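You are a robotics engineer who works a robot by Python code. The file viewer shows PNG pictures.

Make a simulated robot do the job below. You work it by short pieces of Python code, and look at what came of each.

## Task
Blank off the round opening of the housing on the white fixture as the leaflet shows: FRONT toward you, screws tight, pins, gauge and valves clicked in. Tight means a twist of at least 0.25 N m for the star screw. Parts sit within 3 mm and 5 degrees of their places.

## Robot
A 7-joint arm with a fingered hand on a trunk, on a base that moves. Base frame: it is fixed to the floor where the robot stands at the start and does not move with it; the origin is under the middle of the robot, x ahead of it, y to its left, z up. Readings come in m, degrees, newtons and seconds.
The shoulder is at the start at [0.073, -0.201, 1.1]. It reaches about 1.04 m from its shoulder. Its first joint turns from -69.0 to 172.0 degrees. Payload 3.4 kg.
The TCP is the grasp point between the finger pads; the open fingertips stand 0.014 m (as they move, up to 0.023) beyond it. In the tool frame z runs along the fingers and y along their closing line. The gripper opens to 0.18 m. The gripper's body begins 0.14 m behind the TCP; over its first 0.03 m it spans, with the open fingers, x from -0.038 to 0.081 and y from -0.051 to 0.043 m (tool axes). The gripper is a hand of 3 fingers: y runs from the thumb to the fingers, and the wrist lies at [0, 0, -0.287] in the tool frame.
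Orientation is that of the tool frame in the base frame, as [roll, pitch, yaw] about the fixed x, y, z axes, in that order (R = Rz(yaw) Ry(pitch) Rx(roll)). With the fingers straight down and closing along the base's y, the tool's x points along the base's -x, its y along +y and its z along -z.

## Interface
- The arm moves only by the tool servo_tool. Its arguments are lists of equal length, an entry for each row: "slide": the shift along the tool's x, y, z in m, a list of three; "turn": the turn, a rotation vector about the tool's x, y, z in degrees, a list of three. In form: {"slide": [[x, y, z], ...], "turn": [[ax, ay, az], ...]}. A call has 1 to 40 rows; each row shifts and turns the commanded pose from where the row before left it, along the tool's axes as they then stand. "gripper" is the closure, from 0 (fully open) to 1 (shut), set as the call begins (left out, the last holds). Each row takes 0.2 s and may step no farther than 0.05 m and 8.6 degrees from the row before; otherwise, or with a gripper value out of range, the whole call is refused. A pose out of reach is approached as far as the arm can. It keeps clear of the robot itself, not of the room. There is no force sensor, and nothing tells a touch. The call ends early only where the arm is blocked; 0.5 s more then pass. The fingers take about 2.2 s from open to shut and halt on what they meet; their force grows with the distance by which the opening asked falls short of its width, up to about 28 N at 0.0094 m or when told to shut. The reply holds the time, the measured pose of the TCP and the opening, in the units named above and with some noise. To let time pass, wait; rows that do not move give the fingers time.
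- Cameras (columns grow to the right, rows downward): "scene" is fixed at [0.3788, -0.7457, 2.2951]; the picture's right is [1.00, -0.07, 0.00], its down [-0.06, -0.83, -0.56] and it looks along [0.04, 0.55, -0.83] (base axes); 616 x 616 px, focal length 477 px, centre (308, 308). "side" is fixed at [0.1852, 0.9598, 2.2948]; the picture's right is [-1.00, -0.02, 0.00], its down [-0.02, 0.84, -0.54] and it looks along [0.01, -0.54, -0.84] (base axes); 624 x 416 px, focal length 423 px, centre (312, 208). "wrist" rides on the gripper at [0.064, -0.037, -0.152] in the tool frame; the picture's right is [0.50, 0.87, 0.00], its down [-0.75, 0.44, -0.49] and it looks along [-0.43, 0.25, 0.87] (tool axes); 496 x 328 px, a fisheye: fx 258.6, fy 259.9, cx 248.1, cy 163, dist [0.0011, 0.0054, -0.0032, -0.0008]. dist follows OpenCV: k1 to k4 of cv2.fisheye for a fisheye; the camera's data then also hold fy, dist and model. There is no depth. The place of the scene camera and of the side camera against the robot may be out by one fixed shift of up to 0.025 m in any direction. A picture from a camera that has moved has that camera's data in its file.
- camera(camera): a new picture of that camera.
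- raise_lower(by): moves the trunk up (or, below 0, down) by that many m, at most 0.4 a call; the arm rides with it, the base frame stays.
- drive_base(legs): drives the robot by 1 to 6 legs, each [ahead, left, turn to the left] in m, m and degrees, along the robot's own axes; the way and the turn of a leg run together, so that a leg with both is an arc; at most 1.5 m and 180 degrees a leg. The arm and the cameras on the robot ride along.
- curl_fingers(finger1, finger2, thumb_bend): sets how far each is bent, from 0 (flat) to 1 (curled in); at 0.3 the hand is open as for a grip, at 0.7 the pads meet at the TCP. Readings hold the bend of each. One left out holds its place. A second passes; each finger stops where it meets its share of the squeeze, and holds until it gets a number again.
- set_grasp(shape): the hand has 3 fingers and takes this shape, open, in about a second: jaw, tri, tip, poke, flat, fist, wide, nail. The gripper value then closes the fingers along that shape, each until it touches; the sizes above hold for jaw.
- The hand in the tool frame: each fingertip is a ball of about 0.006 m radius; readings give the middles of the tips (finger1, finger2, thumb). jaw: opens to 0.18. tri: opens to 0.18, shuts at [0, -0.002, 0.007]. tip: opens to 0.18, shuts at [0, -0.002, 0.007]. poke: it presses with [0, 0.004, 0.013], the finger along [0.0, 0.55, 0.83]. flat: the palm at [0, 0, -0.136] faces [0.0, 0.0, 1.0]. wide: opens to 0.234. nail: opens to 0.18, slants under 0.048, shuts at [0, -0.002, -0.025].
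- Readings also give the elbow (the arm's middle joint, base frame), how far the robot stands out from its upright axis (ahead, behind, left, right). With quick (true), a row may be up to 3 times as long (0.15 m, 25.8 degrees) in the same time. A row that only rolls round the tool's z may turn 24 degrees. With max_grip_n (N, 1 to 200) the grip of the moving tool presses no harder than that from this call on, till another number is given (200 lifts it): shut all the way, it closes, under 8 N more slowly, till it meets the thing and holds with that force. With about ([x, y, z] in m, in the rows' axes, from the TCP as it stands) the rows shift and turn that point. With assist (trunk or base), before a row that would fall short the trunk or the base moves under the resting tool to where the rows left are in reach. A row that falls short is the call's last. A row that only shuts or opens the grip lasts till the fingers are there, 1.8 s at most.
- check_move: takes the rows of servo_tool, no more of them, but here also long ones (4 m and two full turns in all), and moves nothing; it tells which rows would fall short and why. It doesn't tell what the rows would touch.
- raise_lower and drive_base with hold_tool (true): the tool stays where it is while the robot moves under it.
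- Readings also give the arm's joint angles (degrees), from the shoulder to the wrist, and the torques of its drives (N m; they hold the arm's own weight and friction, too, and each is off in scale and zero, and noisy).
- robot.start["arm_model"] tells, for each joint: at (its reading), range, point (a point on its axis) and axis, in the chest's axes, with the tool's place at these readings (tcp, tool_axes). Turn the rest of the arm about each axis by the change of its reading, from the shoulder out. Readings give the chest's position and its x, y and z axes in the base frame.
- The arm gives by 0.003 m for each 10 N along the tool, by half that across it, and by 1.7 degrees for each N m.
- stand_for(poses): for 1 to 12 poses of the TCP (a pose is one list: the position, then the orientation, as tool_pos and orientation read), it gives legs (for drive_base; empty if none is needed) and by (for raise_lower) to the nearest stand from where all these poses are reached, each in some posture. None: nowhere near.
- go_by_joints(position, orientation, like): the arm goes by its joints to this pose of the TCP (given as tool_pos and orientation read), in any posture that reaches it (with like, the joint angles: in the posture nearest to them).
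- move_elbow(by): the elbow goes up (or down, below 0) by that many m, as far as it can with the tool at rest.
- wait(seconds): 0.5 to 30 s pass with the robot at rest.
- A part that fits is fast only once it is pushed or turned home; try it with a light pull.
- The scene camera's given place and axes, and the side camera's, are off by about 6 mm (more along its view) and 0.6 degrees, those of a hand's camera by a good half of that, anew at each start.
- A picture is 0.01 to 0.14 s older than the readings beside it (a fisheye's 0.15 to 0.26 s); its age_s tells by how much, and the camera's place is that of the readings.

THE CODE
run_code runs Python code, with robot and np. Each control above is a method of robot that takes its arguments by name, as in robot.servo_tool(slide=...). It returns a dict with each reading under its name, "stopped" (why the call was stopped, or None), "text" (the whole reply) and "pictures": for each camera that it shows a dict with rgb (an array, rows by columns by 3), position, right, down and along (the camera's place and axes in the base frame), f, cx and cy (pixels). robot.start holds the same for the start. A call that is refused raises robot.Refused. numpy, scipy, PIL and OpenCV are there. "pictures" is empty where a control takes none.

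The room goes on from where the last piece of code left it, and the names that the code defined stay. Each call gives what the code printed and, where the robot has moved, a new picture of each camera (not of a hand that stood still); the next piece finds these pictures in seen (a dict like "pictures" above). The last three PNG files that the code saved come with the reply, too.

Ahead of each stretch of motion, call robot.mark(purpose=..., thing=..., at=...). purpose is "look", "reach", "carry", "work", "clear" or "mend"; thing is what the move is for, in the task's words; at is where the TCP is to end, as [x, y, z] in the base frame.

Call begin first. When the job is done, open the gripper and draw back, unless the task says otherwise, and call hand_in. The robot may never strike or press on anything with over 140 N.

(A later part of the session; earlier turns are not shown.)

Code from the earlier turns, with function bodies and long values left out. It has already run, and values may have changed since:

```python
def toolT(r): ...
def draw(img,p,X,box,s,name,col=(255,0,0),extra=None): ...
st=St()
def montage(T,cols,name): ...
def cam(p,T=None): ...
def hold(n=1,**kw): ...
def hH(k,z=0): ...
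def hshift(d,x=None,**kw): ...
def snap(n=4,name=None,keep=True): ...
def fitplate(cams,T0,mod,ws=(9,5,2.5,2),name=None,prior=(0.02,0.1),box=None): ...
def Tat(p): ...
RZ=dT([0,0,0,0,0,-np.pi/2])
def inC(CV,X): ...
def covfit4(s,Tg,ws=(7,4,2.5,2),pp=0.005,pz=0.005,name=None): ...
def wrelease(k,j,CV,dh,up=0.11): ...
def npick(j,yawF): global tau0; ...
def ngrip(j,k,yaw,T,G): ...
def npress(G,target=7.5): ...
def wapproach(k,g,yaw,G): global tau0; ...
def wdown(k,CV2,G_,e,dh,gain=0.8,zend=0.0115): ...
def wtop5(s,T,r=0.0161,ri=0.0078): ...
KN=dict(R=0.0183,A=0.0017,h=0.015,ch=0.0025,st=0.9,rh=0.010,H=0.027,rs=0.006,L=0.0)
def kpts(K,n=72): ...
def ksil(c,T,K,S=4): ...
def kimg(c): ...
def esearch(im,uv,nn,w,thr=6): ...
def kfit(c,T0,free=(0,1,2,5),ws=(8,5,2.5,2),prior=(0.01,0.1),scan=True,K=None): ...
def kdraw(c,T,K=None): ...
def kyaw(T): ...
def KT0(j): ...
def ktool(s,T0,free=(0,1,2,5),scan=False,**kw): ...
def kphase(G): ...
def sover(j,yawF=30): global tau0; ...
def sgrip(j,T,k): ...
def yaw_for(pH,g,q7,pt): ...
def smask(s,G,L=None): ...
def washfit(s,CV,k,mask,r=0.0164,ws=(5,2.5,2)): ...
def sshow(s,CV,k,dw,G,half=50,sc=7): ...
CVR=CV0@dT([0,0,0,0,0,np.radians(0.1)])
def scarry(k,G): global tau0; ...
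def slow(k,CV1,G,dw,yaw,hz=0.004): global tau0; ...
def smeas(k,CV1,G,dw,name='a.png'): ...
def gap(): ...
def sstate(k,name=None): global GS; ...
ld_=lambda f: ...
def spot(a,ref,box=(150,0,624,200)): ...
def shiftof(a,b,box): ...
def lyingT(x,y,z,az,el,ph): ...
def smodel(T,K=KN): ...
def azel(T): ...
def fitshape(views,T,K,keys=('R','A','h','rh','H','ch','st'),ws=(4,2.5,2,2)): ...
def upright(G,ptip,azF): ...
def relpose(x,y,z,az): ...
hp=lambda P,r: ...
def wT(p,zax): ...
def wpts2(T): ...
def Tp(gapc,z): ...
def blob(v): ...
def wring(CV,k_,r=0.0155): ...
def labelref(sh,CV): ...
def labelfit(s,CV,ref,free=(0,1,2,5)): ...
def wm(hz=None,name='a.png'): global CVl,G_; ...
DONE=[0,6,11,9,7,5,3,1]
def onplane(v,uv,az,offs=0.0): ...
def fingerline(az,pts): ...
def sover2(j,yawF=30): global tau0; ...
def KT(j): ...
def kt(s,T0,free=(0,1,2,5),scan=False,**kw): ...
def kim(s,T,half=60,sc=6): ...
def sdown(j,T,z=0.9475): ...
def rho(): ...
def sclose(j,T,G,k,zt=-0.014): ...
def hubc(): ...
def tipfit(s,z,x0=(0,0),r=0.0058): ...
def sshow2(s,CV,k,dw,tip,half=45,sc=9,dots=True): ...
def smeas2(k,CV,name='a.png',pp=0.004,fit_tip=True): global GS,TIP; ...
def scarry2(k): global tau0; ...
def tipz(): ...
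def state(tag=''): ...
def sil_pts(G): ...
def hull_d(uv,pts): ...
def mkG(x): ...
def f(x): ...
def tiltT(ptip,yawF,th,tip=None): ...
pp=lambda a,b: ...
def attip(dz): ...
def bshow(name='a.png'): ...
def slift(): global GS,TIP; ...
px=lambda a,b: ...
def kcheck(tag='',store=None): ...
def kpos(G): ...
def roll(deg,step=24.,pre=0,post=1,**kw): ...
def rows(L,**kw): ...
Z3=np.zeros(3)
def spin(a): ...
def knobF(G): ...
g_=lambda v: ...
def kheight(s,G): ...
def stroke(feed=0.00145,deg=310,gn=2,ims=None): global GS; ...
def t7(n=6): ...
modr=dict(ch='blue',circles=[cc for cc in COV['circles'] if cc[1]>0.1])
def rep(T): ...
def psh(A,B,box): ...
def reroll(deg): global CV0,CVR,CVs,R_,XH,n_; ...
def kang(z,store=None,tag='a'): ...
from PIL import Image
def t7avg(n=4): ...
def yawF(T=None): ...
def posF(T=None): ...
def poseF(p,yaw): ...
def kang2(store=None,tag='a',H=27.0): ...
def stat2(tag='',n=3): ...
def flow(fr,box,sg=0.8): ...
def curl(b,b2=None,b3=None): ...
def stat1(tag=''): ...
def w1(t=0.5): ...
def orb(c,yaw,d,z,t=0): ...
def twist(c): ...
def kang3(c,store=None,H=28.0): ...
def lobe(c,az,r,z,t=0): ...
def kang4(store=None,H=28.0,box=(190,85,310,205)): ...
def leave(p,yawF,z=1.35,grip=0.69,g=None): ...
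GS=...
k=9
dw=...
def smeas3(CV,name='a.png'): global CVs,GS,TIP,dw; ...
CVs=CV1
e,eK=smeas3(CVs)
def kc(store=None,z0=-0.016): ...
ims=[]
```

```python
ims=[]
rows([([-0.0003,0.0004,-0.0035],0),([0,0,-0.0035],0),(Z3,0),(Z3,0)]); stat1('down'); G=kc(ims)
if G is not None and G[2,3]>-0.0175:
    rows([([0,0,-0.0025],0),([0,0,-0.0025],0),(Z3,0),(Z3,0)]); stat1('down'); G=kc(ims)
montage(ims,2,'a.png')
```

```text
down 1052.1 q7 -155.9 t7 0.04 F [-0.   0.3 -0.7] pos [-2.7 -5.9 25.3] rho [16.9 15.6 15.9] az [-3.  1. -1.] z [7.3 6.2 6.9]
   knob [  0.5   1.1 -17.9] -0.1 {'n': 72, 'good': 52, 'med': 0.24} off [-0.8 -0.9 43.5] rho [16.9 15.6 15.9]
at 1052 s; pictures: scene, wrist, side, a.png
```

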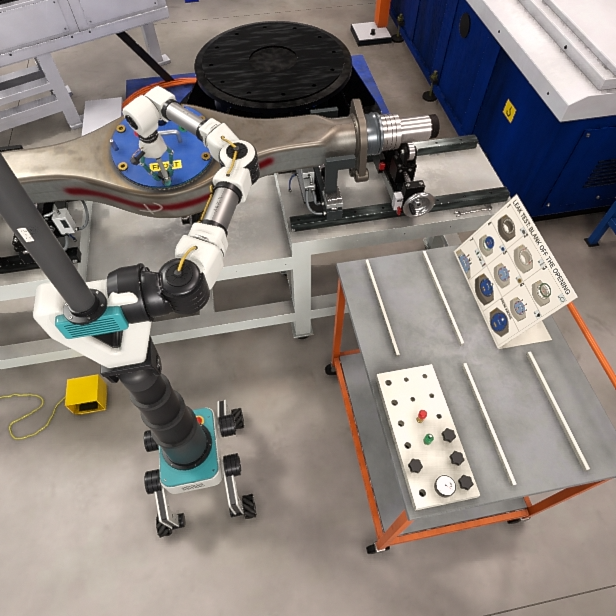

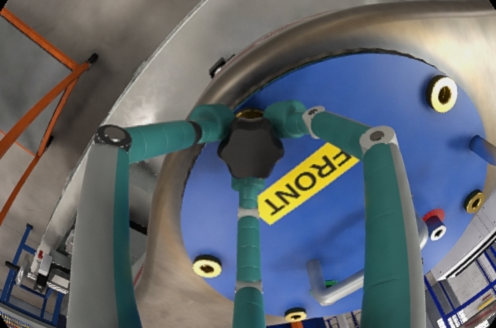

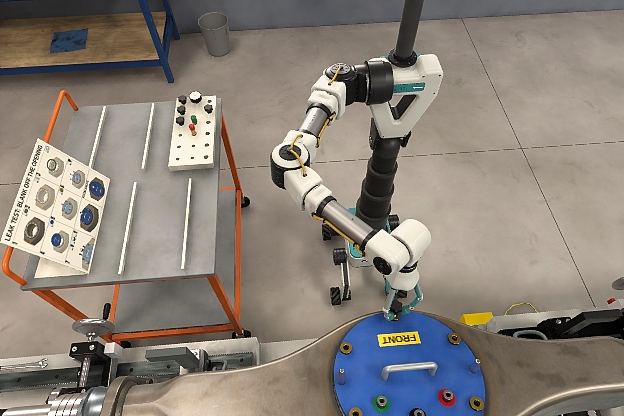

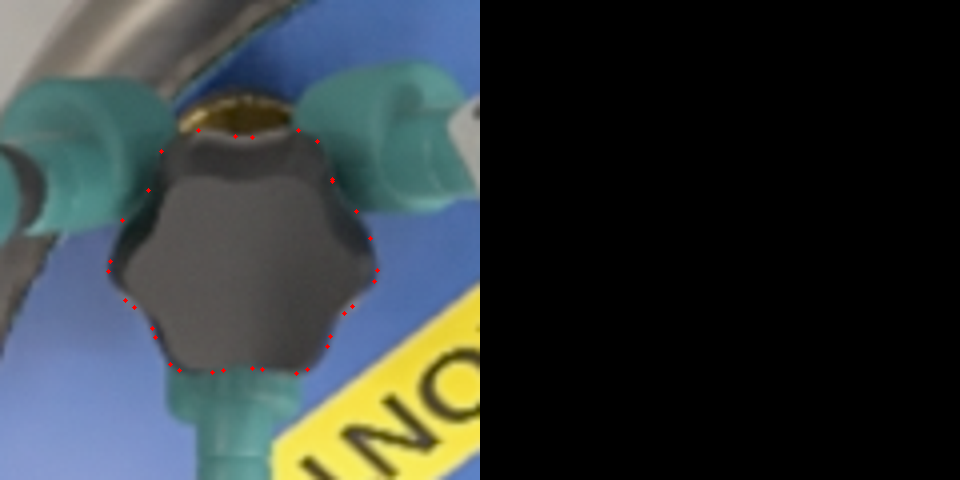

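```python
ims=[]
rows([([0,0.0003,-0.0025],0),([0,0,-0.0025],0),(Z3,0),(Z3,0)]); stat1('down'); G=kc(ims); w1(); G=kc(ims)
montage(ims,2,'a.png')
```

```text
down 1057.0 q7 -156.1 t7 0.04 F [-0.6  0.2 -1.1] pos [-2.5 -5.1 20.6] rho [16.8 16.  15. ] az [ 1. -1.  0.] z [8.2 8.1 7.2]
   knob [ -0.3   2.5 -17.9] 0.6 {'n': 64, 'good': 60, 'med': 0.14} off [-0.5  1.  38.5] rho [16.8 16.  15. ]
   knob [ -0.3   1.6 -17.6] 1.1 {'n': 67, 'good': 57, 'med': 0.16} off [-0.2  0.1 38.2] rho [17.1 17.6 16.9]
at 1059 s; pictures: scene, wrist, side, a.png
```

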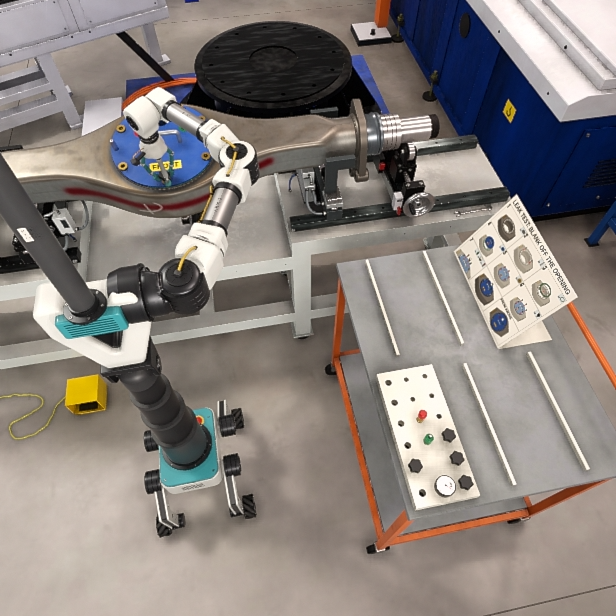

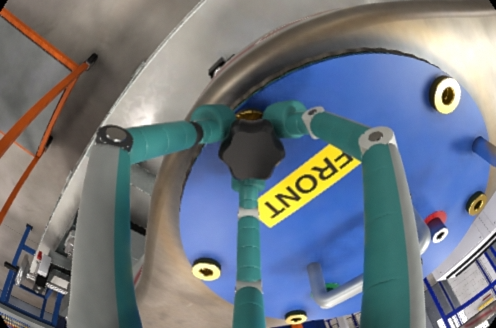

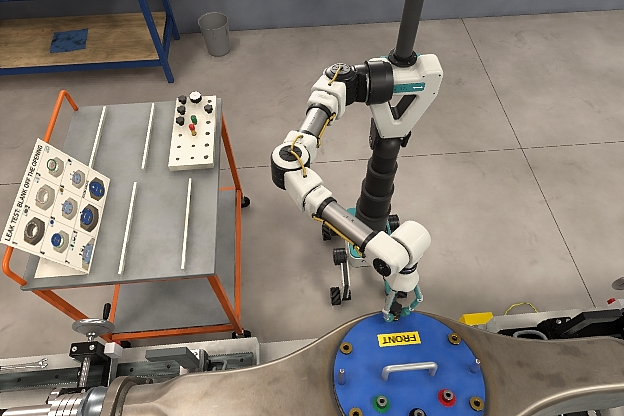

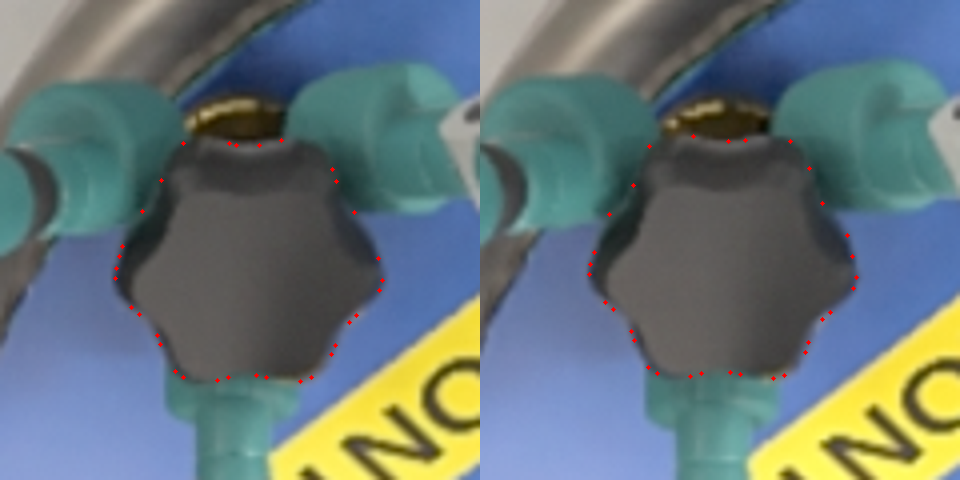

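```python
robot.mark(purpose='work',thing='star screw (front)',at=[round(float(x),3) for x in st.T[:3,3]])
ims=[]
rows(spin(70)+[(Z3,0)]); stat1('roll'); G=kc(ims)
if G is not None and -0.021<G[2,3]<-0.012 and abs(kphase(G))<27 and rho().min()>13:
    rows(spin(160-st.r['joint angles'][6])+[(Z3,0)]); stat1('roll'); G=kc(ims)
montage(ims,2,'a.png')
```

```text
roll 1060.7 q7 -86.1 t7 0.05 F [-1.   0.3 -1.5] pos [-1.2 -4.  20.9] rho [15.9 16.2 15.7] az [-1.  2. -1.] z [7.3 6.4 7.1]
   knob [ -0.7   1.6 -17.7] 0.2 {'n': 60, 'good': 56, 'med': 0.15} off [ 1.7 -1.2 38.3] rho [15.9 16.2 15.7]
roll 1063.8 q7 159.9 t7 0.09 F [-0.2  0.5 -1.3] pos [-0.8 -3.5 21. ] rho [17.  17.4 17.1] az [ 2. -0.  0.] z [6.4 8.8 7.4]
   knob [  0.    1.4 -16.3] 0.1 {'n': 66, 'good': 59, 'med': 0.14} off [-1.3 -0.8 36.9] rho [17.  17.4 17.1]
at 1064 s; pictures: scene, wrist, side, a.png
```

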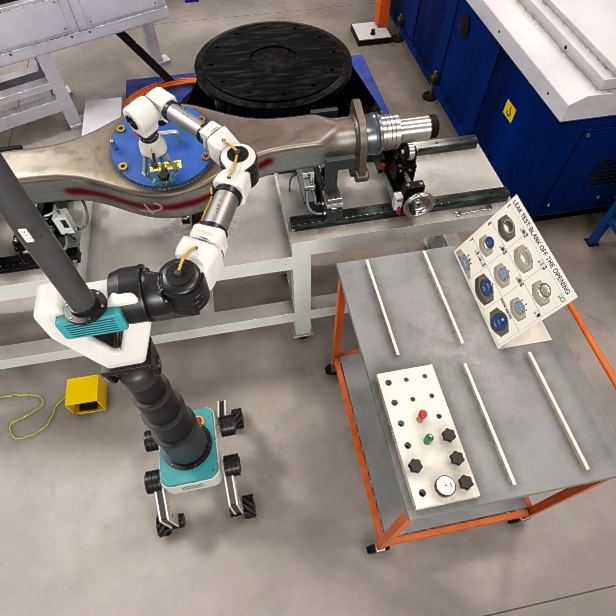

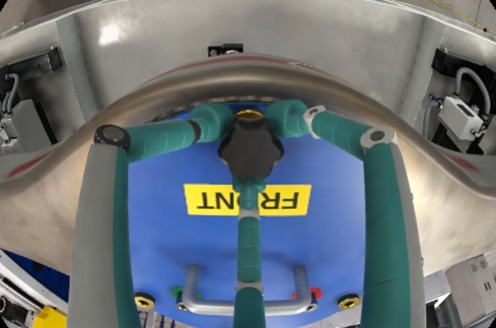

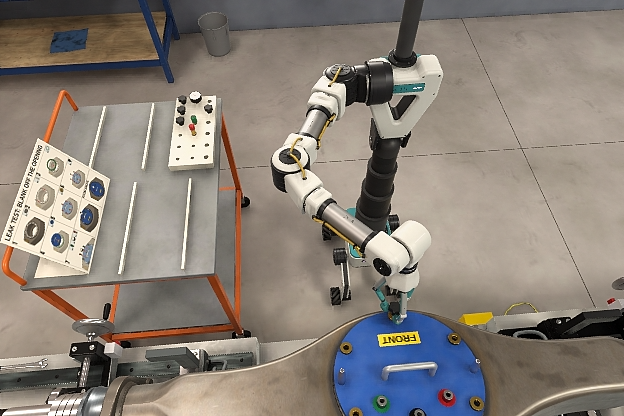

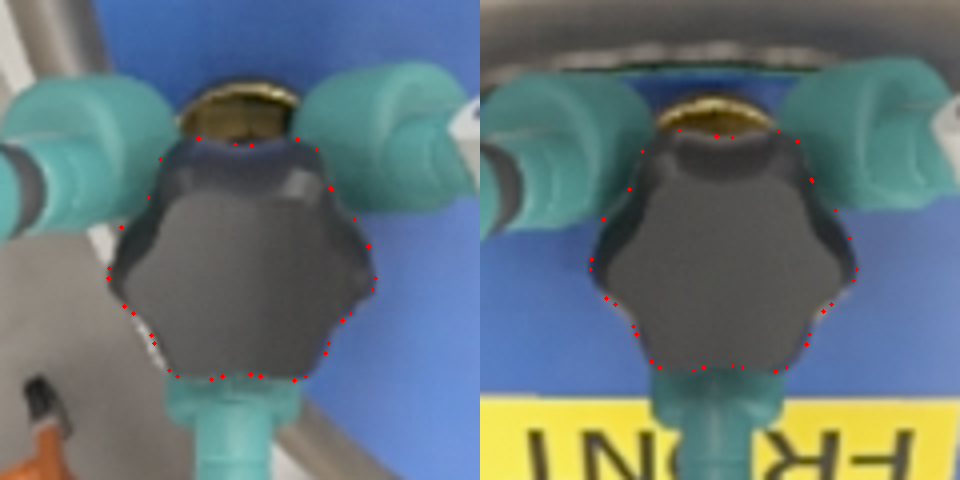

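```python
def cstroke(ph,feed,deg=300,ims=None,to=None):
    "let go, wind back to the grooves, take hold lightly and turn"
    q7=st.r['joint angles'][6]; back=ph+60*np.round((-142-q7-ph)/60)
    rows([(Z3,0),([0,0,-feed],-4)]+spin(back+4),gripper=0.75)
    d=deg if to is None else to-st.r['joint angles'][6]
    rows([(Z3,0)]*2+spin(d)+[(Z3,0)],gripper=0.875,max_grip_n=2); stat1('stroke'); G=kc(ims)
    return G
ims=[]
G=cstroke(kphase(G),0.0003,ims=ims,to=162)
montage(ims,1,'a.png')
```

```text
stroke 1075.9 q7 161.7 t7 0.05 F [-1.9 -1.7 -5.5] pos [-2.  -4.1 19. ] rho [17.4 20.6 18.8] az [-0. -5.  2.] z [7.1 7.7 7.1]
   knob [ -5.7   1.1 -16.7] -29.9 {'n': 92, 'good': 86, 'med': 0.15} off [ 2.   3.9 36.9] rho [17.4 20.6 18.8]
at 1076 s; pictures: scene, wrist, side, a.png
```

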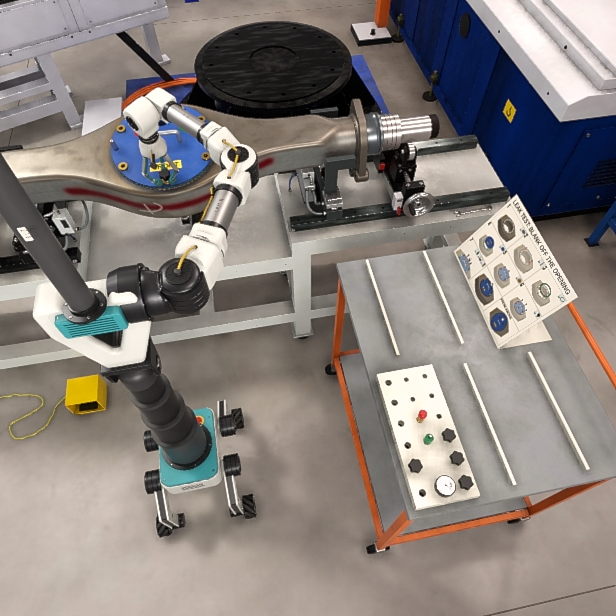

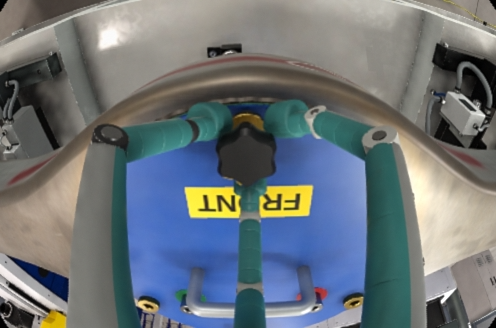

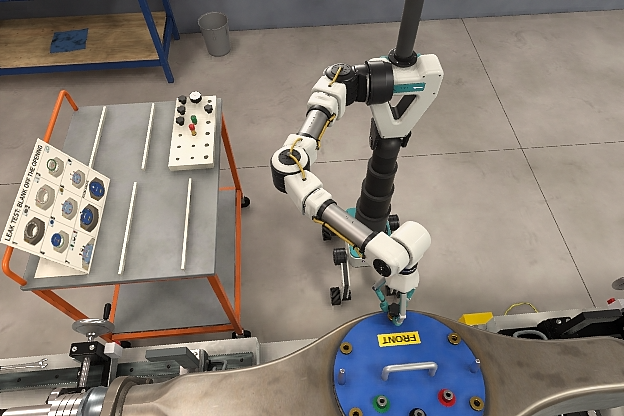

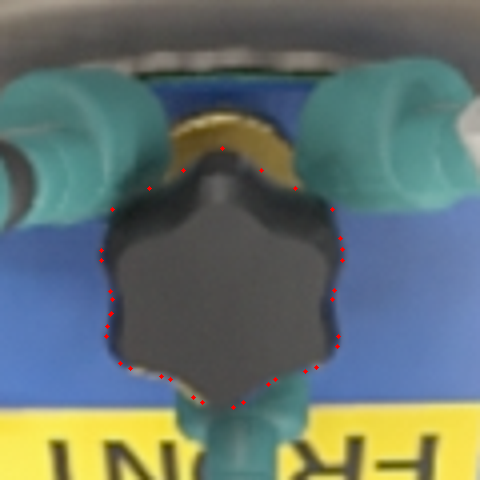

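```python
ims=[]
rows([(Z3,0)]*4,gripper=0.74); stat1('open'); G=kc(ims)
s=snap(3,'look'); covfit4.skip=DONE; CV=covfit4(s,CVs,pp=0.003,pz=0.0003); d2=washfit(s,CV,k,smask(s,G,0.03)); print(d2,washfit.info); print(np.round((inC(CV,(s['T']@G)[:3,3])-hH(k,0.008))*1000,1))
T=fitplate([cam(s)],CVR,modr); rep(T)
p=robot.camera(camera='side')['pictures']['side']['rgb']; ims.append(np.array(Image.fromarray(p[285:345,370:430]).resize((480,480),Image.BICUBIC)))
p=robot.camera(camera='scene')['pictures']['scene']['rgb']; ims.append(np.array(Image.fromarray(p[145:205,135:195]).resize((480,480),Image.BICUBIC)))
montage(ims,3,'a.png')
```

```text
open 1079.5 q7 161.6 t7 -0.01 F [-0.7 -0.1 -0.5] pos [-1.5 -4.9 21. ] rho [29.4 31.  30.3] az [2. 1. 0.] z [6.9 8.  7.3]
   knob [ -4.7   1.8 -14.8] 19.8 {'n': 99, 'good': 85, 'med': 0.2} off [ 0.8  3.4 35.1] rho [29.4 31.  30.3]
  cover [-4.6  1.3  1. ] turn 0.1 n [52] med 0.07
[ 0.     -0.0001  0.    ] {'n': 42, 'r': 15.56, 'med': 0.1}
[ 0.5  4.9 34.5]
  plate: n [52] med px 0.04
   vs CVR [-4.1  0.8  0.1] [ 0.06 -0.32  0.01] tilt 12.89
at 1080 s; pictures: scene, wrist, side, a.png
```

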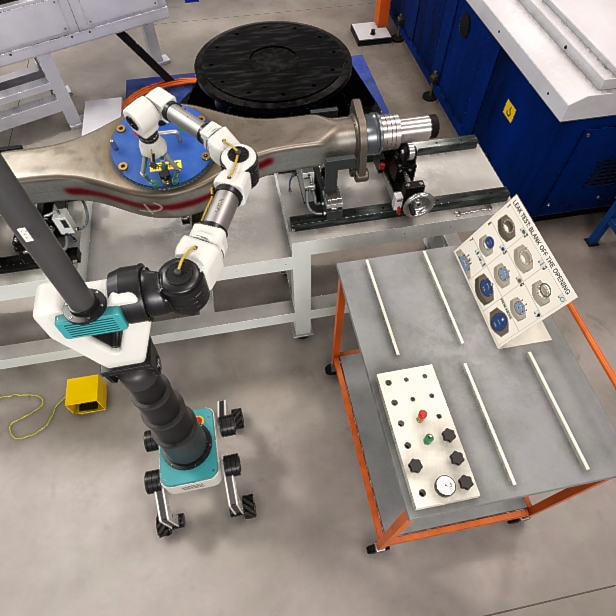

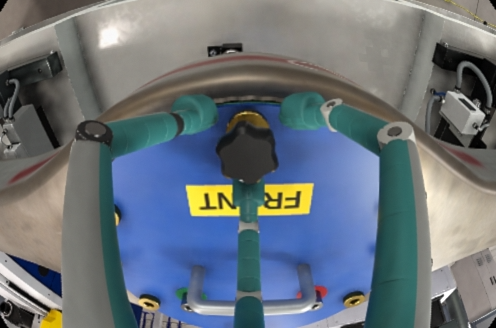

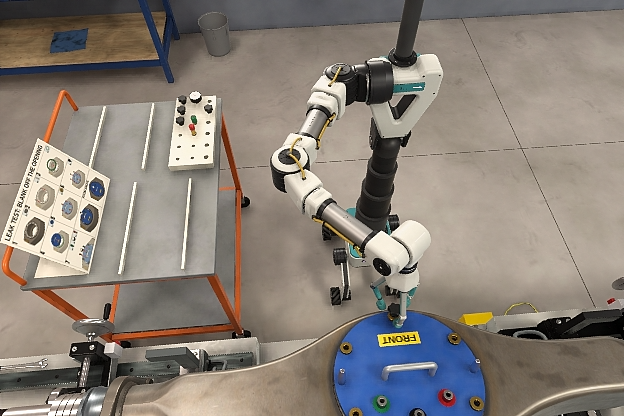

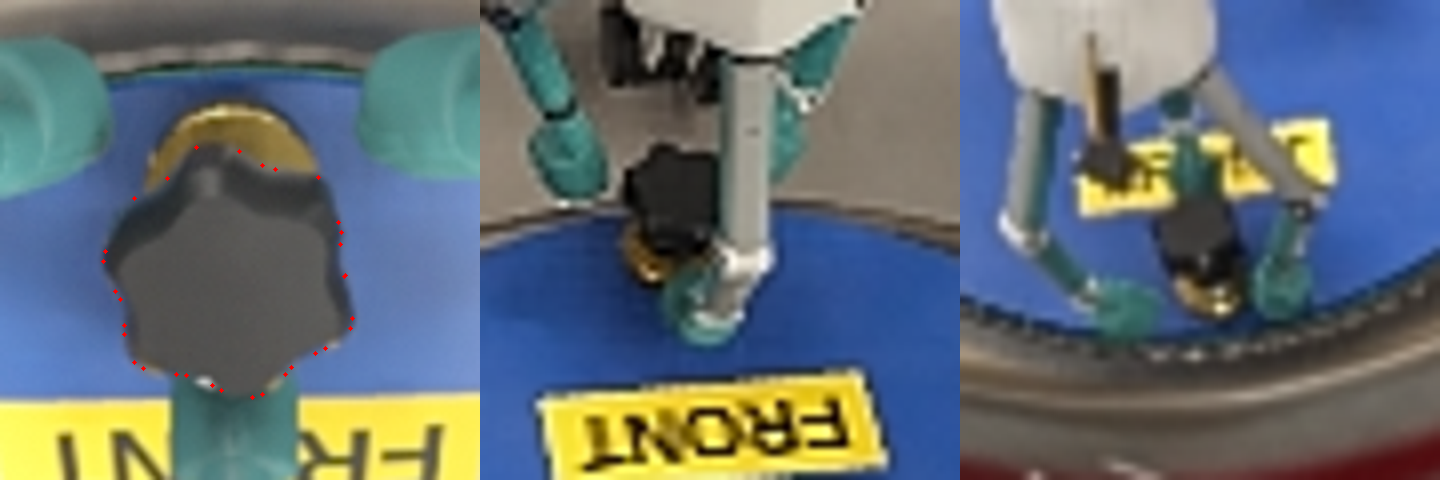

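```python
V=[st.views[-1]]
for d in (-180,-100):
    rows(spin(d)+[(Z3,0)]*2); V.append(snap(2,'tri'))
def locate(s,H=36):
    import io,contextlib
    with contextlib.redirect_stdout(io.StringIO()): CV=covfit4(s,CVs,pp=0.003,pz=0.0003)
    Tk=CV@RZ@Tat(hH(k,0.008+H/1000)); T,G=kt(s,Tk,scan=True); d2=washfit(s,CV,k,smask(s,G,0.03)); M=np.linalg.inv(CV@RZ)
    o=(M@np.r_[cam(s)['position'],1])[:3]-hH(k,0.008); p=(M@T[:,3])[:3]-hH(k,0.008)
    print('cam',np.round(o*1000),'knob',np.round(p*1000,1),kfit.info,'washer',None if d2 is None else np.round(d2*1000,1),washfit.info,'phase',round(kphase(G),1)); return o,p,T,G
L=[locate(s) for s in V]
A=sum(np.eye(3)-np.outer(p-o,p-o)/((p-o)@(p-o)) for o,p,_,_ in L); b=sum((np.eye(3)-np.outer(p-o,p-o)/((p-o)@(p-o)))@o for o,p,_,_ in L); print('knob',np.round(np.linalg.solve(A,b)*1000,1))
montage([draw(s['rgb'],cam(s),kdraw(cam(s),l[2],KN)[::2],(190,85,310,205),4,None) for s,l in zip(V,L)],3,'a.png')
```

```text
cam [ -1. -69. 172.] knob [ 0.5  4.8 34.5] {'n': 99, 'good': 94, 'med': 0.19} washer [ 0.  -0.1  0. ] {'n': 42, 'r': 15.56, 'med': 0.1} phase 19.9
cam [  0.  67. 172.] knob [-0.4  2.2 35. ] {'n': 105, 'good': 79, 'med': 0.16} washer [-1.   4.4  0. ] {'n': 28, 'r': 14.45, 'med': 0.06} phase 19.4
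cam [-68. -14. 172.] knob [ 0.3  2.6 34.7] {'n': 100, 'good': 73, 'med': 0.24} washer [-2.2  1.2  0. ] {'n': 34, 'r': 15.85, 'med': 0.11} phase 0.3
knob [-0.2  2.9 36.8]
at 1084 s; pictures: scene, wrist, side, a.png
```

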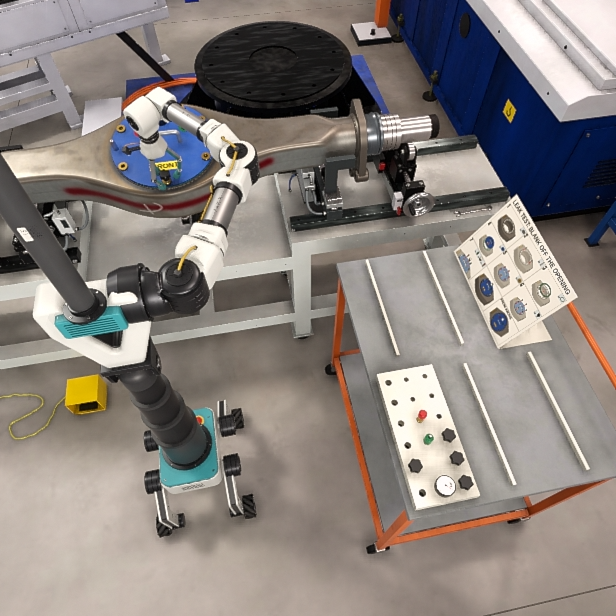

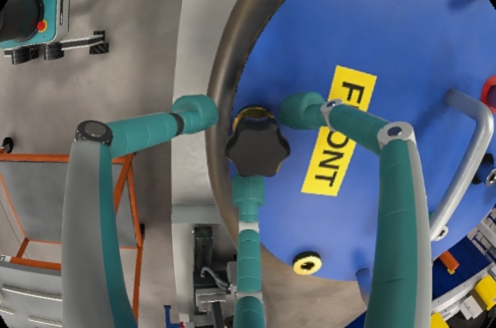

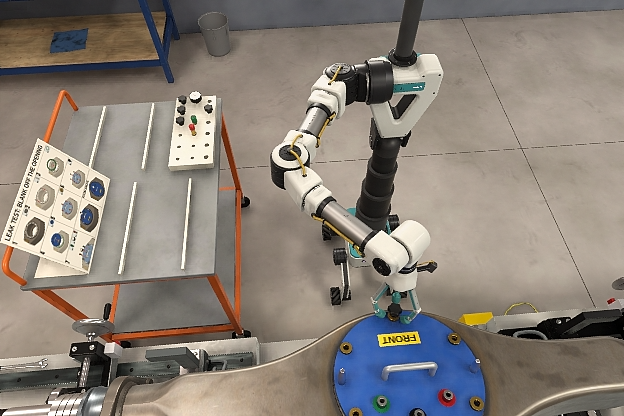

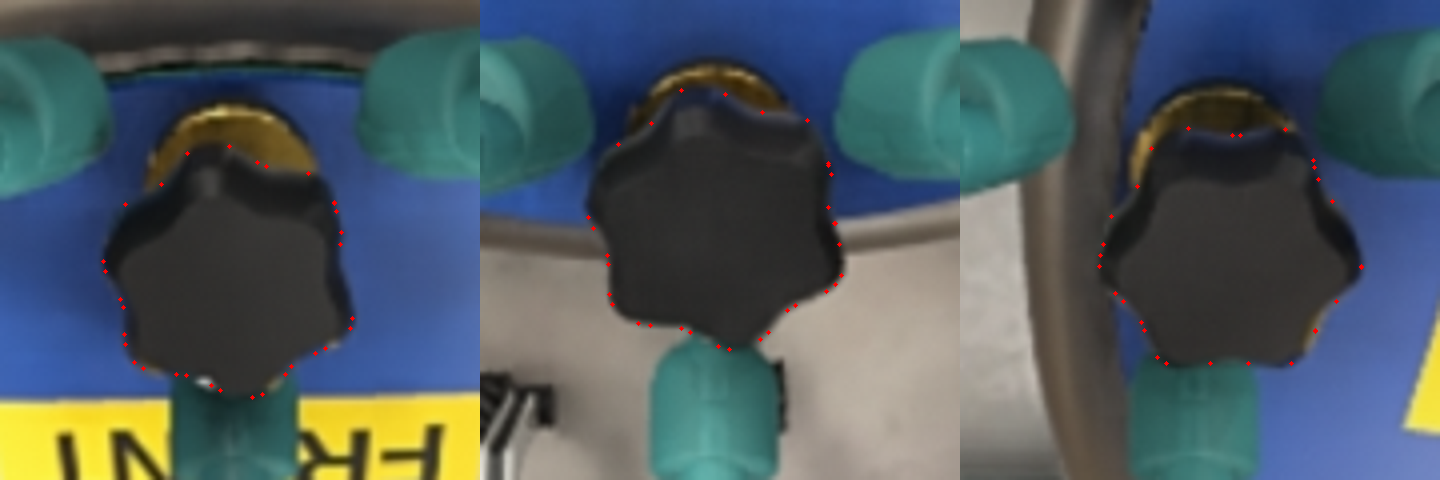

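```python
def triF(V,L):
    "knob from several views, in the hand's own (commanded) frame"
    R=[(posF(Tat(cam(s)['position'])),posF(l[2])) for s,l in zip(V,L)]; W=[np.eye(3)-np.outer(p-o,p-o)/((p-o)@(p-o)) for o,p in R]
    return np.linalg.solve(sum(W),sum(w@o for w,(o,p) in zip(W,R)))
X=triF(V,L); print(X,posF(),[posF(s['Tm']).round(1) for s in V])
d=(X[:2]-posF()[:2])/1000; ims=[]
rows([(np.r_[d,0],-4),(Z3,-20),(Z3,-18),(Z3,-18)][:1]+[(Z3,4)]); 
rows([(Z3,0)]*2+spin(165-st.r['joint angles'][6])+[(Z3,0)],gripper=0.875,max_grip_n=2); stat1('stroke'); G=kc(ims); montage(ims,1,'a.png')
```

```text
[-1.0635  0.2002 36.0099] [-1.4628 -4.6459 20.7781] [array([-1.5, -4.9, 21. ]), array([-1.1, -5.2, 20.8]), array([-0.1, -5.9, 21.4])]
stroke 1090.0 q7 165.0 t7 -0.02 F [ 0.9 -0.3 -5.8] pos [-1.8  0.1 18.3] rho [17.4 17.4 19.1] az [ 2. -3. -1.] z [7.8 7.8 8.4]
   knob [ -0.3  -0.8 -15.3] -7.4 {'n': 74, 'good': 60, 'med': 0.1} off [ 1.1  3.1 35.6] rho [17.4 17.4 19.1]
at 1090 s; pictures: scene, wrist, side, a.png
```

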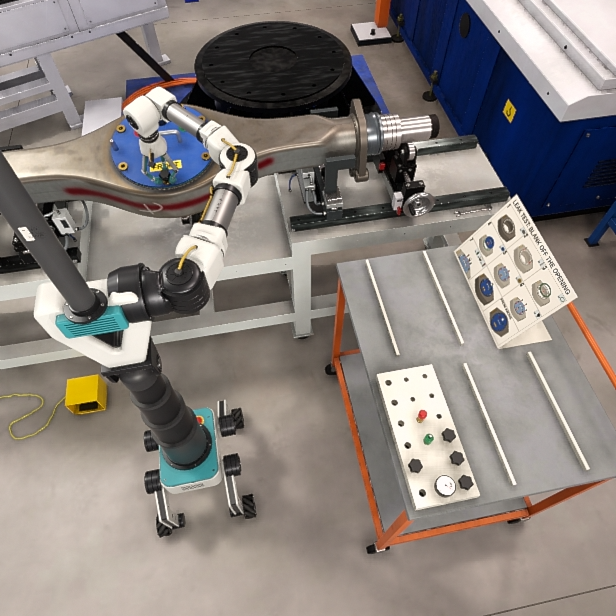

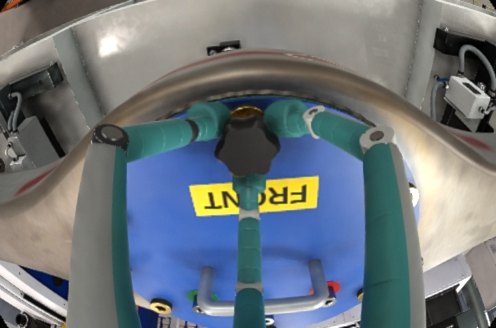

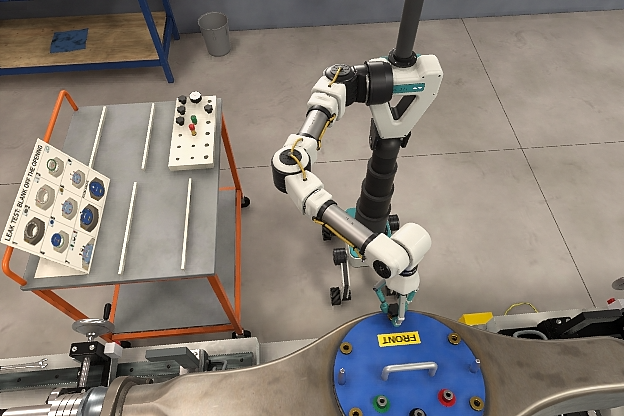

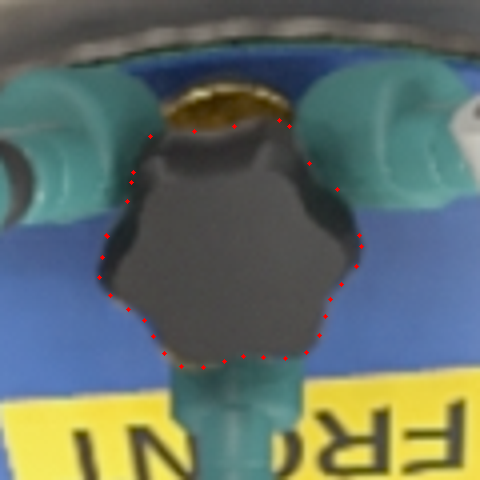

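```python
ims=[]
for fd in (0.0028,0.0016):
    G=cstroke(kphase(G),fd,ims=ims,to=165)
    if G is None or abs(kphase(G))>22 or not(-0.019<G[2,3]<-0.011): break
    print('   height',round(posF(toolT(st.r))[2]-G[2,3]*1000,1))
montage(ims,2,'a.png')
```

```text
stroke 1099.0 q7 165.1 t7 0.14 F [ 0.5  0.2 -5.2] pos [ 0.2  1.  16.4] rho [17. 17. 19.] az [ 0.  2. -3.] z [7.6 7.5 8. ]
   knob [ -1.3   0.9 -14.9] -10.3 {'n': 77, 'good': 53, 'med': 0.33} off [ 0.3  4.9 32.4] rho [17. 17. 19.]
   height 31.2
stroke 1109.0 q7 164.9 t7 0.04 F [-0.2 -2.  -5.5] pos [-1.5  0.1 13.6] rho [17.9 16.4 19.5] az [-1.  1.  1.] z [6.9 7.5 7.6]
   knob [ -0.6  -0.2 -16.5] 8.4 {'n': 76, 'good': 59, 'med': 0.24} off [ 0.9  3.6 32.4] rho [17.9 16.4 19.5]
   height 30.1
at 1109 s; pictures: scene, wrist, side, a.png
```

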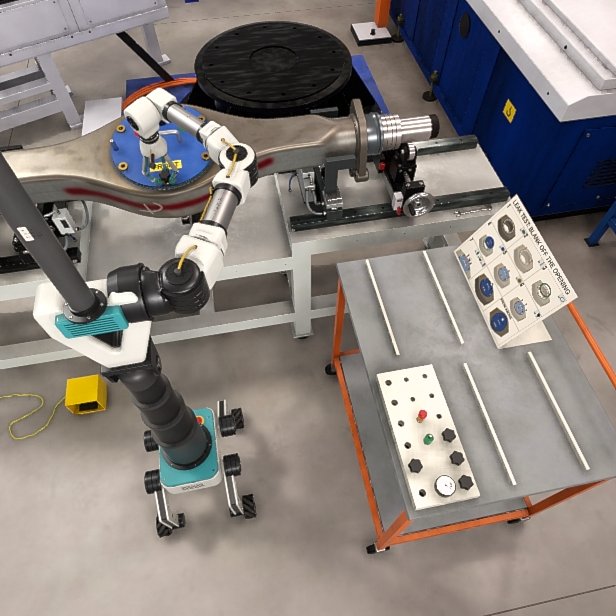

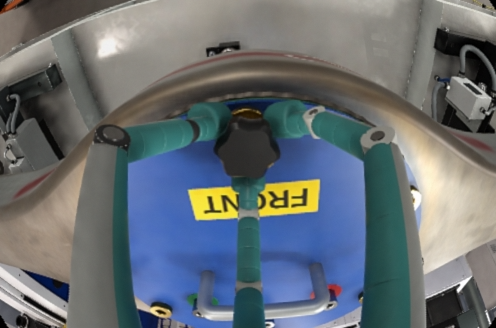

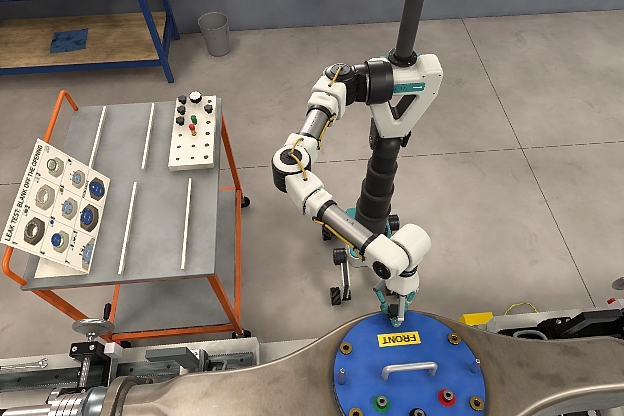

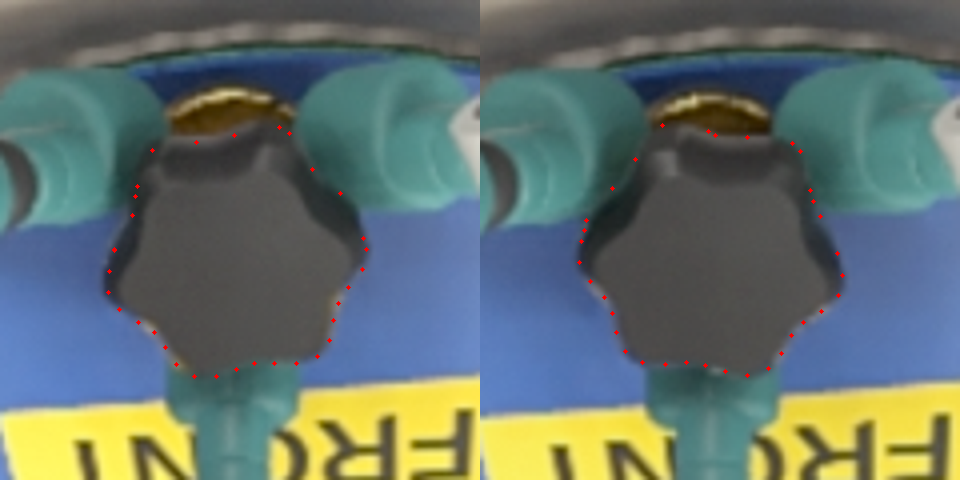

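```python
ims=[]
G=cstroke(kphase(G),0.0014,ims=ims,to=140); print('   height',round(posF(toolT(st.r))[2]-G[2,3]*1000,1)); p0=kphase(G)
rows(spin(23.5)+[(Z3,0)]); stat1('more'); G=kc(ims)
montage(ims,2,'a.png')
```

```text
stroke 1121.9 q7 140.1 t7 -0.01 F [ 0.2  0.3 -2.7] pos [-2.2  0.1 15.7] rho [17.6 17.9 17.8] az [ 1. -3. -2.] z [7.1 7.9 7. ]
   knob [ -0.6  -0.7 -14.6] -7.1 {'n': 70, 'good': 58, 'med': 0.23} off [ 1.1  3.7 29.1] rho [17.6 17.9 17.8]
   height 30.3
more 1124.0 q7 163.9 t7 0.05 F [ 0.2  0.  -6.5] pos [-1.1  0.3 14.6] rho [17.6 17.5 18.3] az [ 1. -1.  2.] z [7.1 6.  8.1]
   knob [ -2.1   0.7 -14.1] -11.6 {'n': 75, 'good': 55, 'med': 0.23} off [ 1.   5.4 28.6] rho [17.6 17.5 18.3]
at 1124 s; pictures: scene, wrist, side, a.png
```

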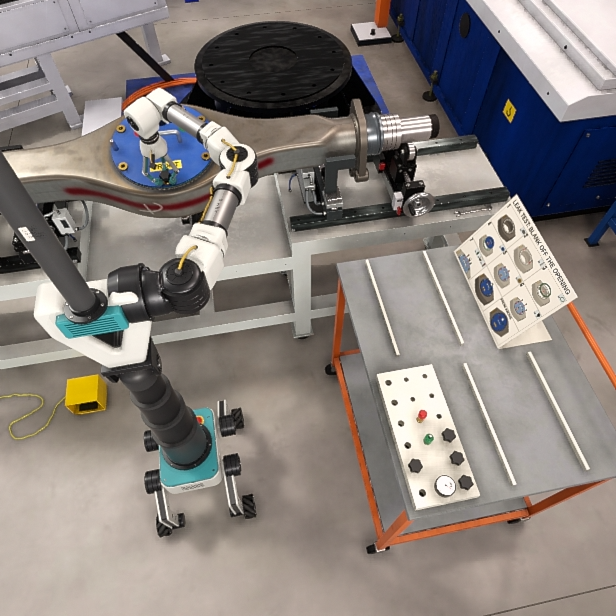

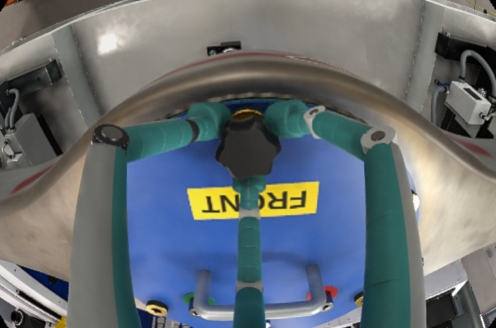

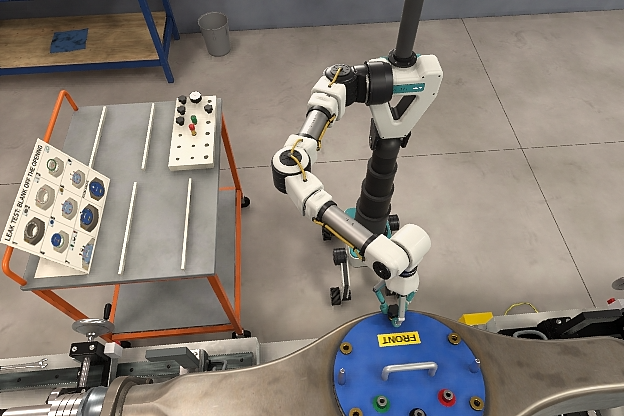

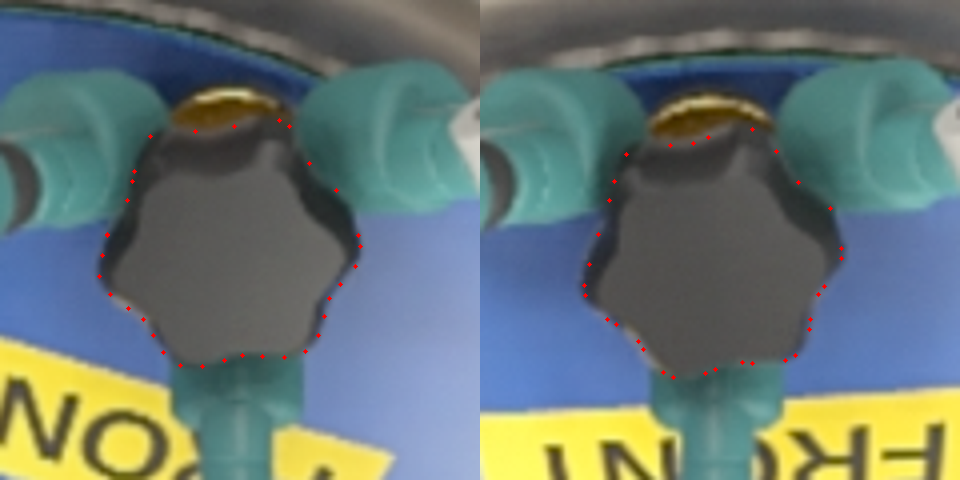

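```python
def kw_(G): return (st.r['joint angles'][6]+kphase(G))%60
ims=[]
G=cstroke(kphase(G),0.0010,deg=95,ims=ims); a0=kw_(G); print('   angle',round(a0,1))
while st.r['joint angles'][6]<70:
    rows(spin(90)+[(Z3,0)]); stat1('more'); G=kc(ims); a=kw_(G); print('   angle',round(a,1))
    if abs((a-a0+30)%60-30)<10: print('stopped'); break
    a0=a
montage(ims,3,'a.png')
```

```text
stroke 1131.1 q7 -52.9 t7 0.05 F [-1.  -5.3 -9.9] pos [-2.3 -0.  11.5] rho [17.4 17.1 18.3] az [-1. -0. -2.] z [7.  7.7 6.6]
   knob [  1.    1.9 -19. ] -27.0 {'n': 69, 'good': 66, 'med': 0.18} off [ 2.3  4.4 32.5] rho [17.4 17.1 18.3]
   angle 40.1
more 1134.0 q7 37.0 t7 -0.01 F [-1.  -0.6 -8. ] pos [-1.1  1.5 13.7] rho [17.1 17.1 18.3] az [-1. -0. -2.] z [6.6 7.7 6.6]
   knob [ -0.1   0.8 -16.6] 2.6 {'n': 63, 'good': 61, 'med': 0.18} off [ 0.3  2.5 30.1] rho [17.1 17.1 18.3]
   angle 39.6
stopped
at 1134 s; pictures: scene, wrist, side, a.png
```

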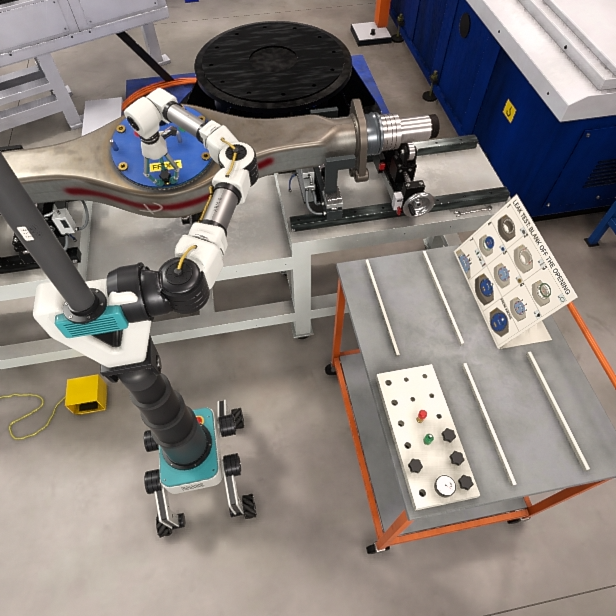

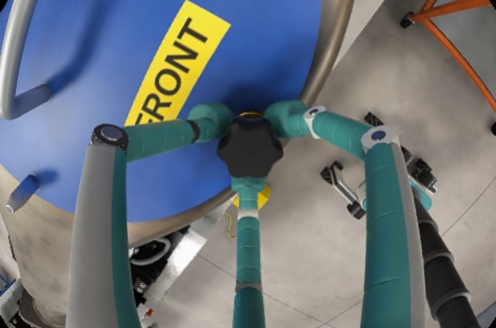

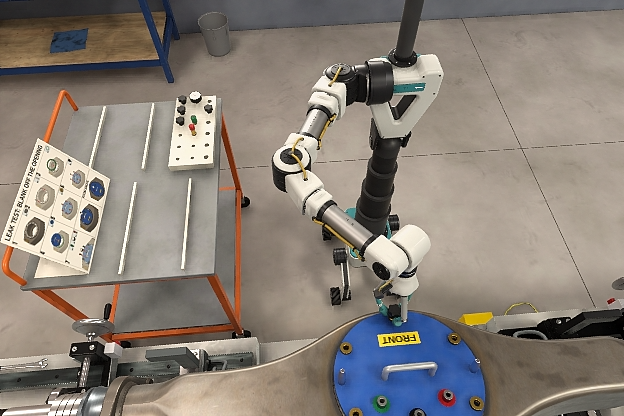

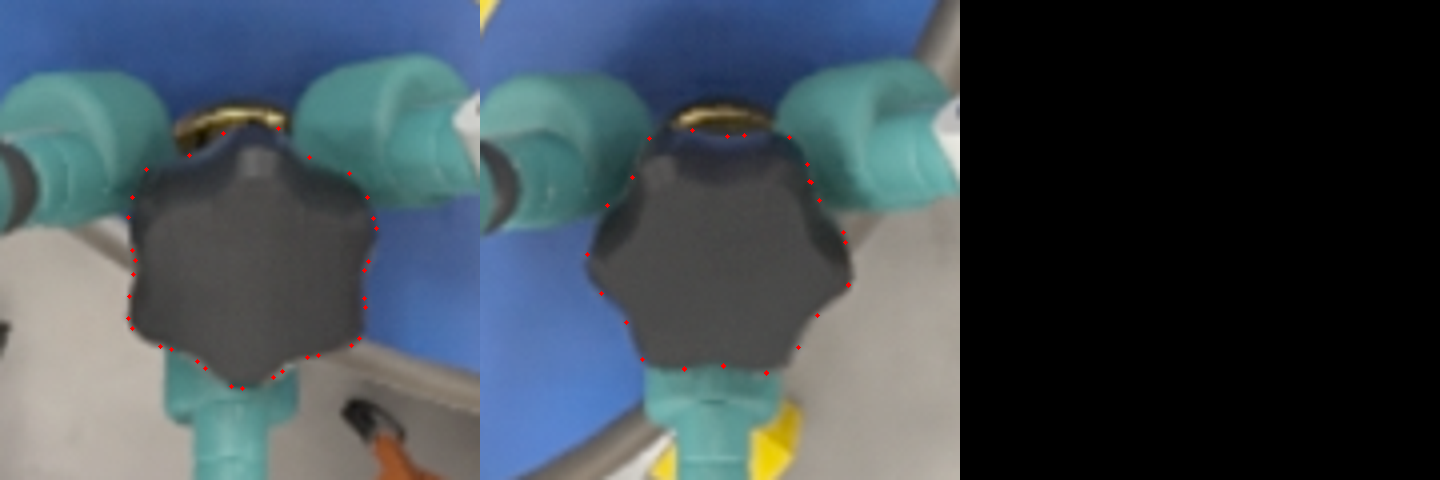

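```python
ims=[]
rows([(Z3,2.6),(Z3,0)]+spin(47)+[(Z3,0)],gripper=0.895,max_grip_n=200); stat1('twist'); G=kc(ims); print('   angle',round(kw_(G),1))
montage(ims,1,'a.png')
```

```text
twist 1136.7 q7 86.7 t7 0.28 F [ -4.5   3.4 -12.9] pos [-1.5  1.9 10.1] rho [14.3 10.8 15.5] az [-10.   4.   0.] z [5.8 6.4 6.9]
   knob [  1.6  -0.3 -18.8] -13.0 {'n': 57, 'good': 51, 'med': 0.12} off [ 1.6  2.3 32.3] rho [14.3 10.8 15.5]
   angle 13.7
at 1137 s; pictures: scene, wrist, side, a.png
```

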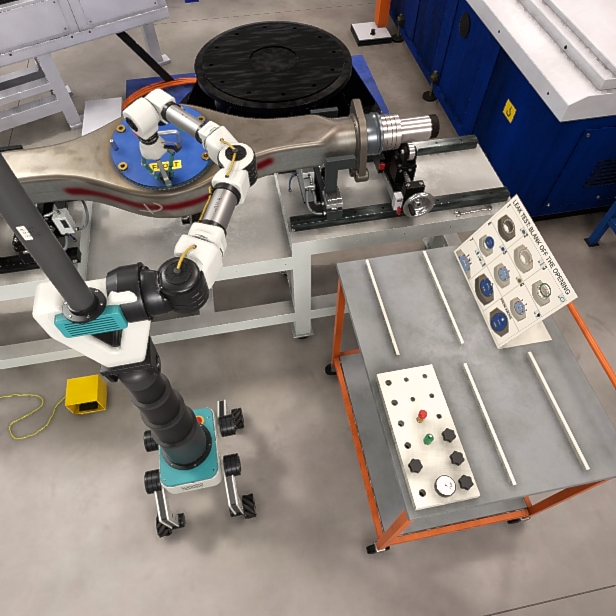

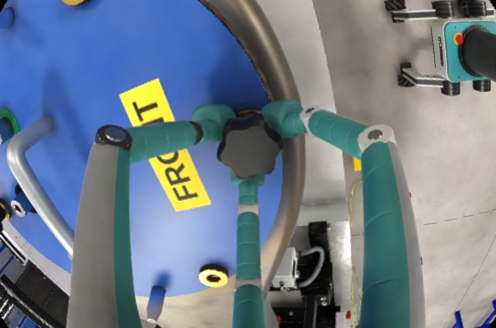

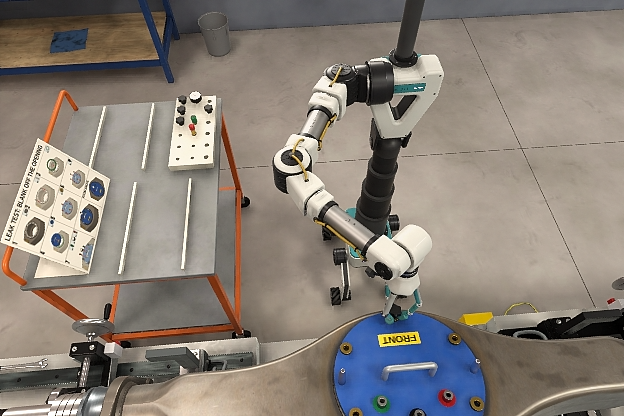

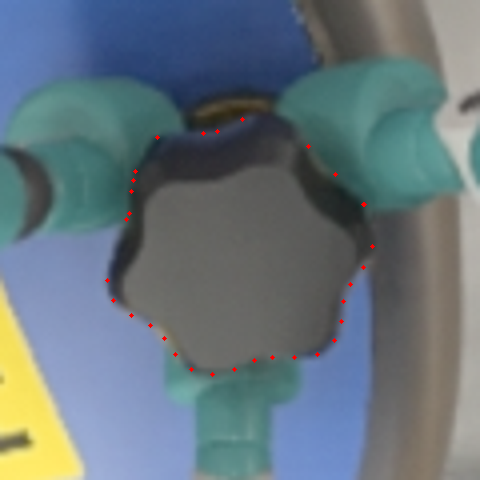

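```python
ims=[]
rows([(Z3,0)]+spin(47)+[(Z3,0)],gripper=0.915); stat1('twist'); G=kc(ims); print('   angle',round(kw_(G),1))
rows([(Z3,0)]*3,gripper=0.76); stat1('open'); G=kc(ims); print('   angle',round(kw_(G),1))
montage(ims,2,'a.png')
```

```text
twist 1141.7 q7 133.3 t7 0.27 F [ -1.5   5.4 -14.4] pos [-0.6  3.1  9.6] rho [13.7  9.3 14.2] az [-14.  -8.  -1.] z [5.  5.1 5.7]
   knob [  2.    0.  -19.9] -16.6 {'n': 62, 'good': 52, 'med': 0.12} off [ 0.1  1.3 33.4] rho [13.7  9.3 14.2]
   angle 56.7
open 1144.9 q7 133.3 t7 0.03 F [-0.1 -0.1  0.3] pos [-1.1  0.1 13.3] rho [28.  26.9 29.1] az [-0. -1.  1.] z [6.7 6.8 7. ]
   knob [ -0.4   0.3 -15.9] -18.8 {'n': 98, 'good': 93, 'med': 0.14} off [ 0.   3.7 29.4] rho [28.  26.9 29.1]
   angle 54.5
at 1145 s; pictures: scene, wrist, side, a.png
```

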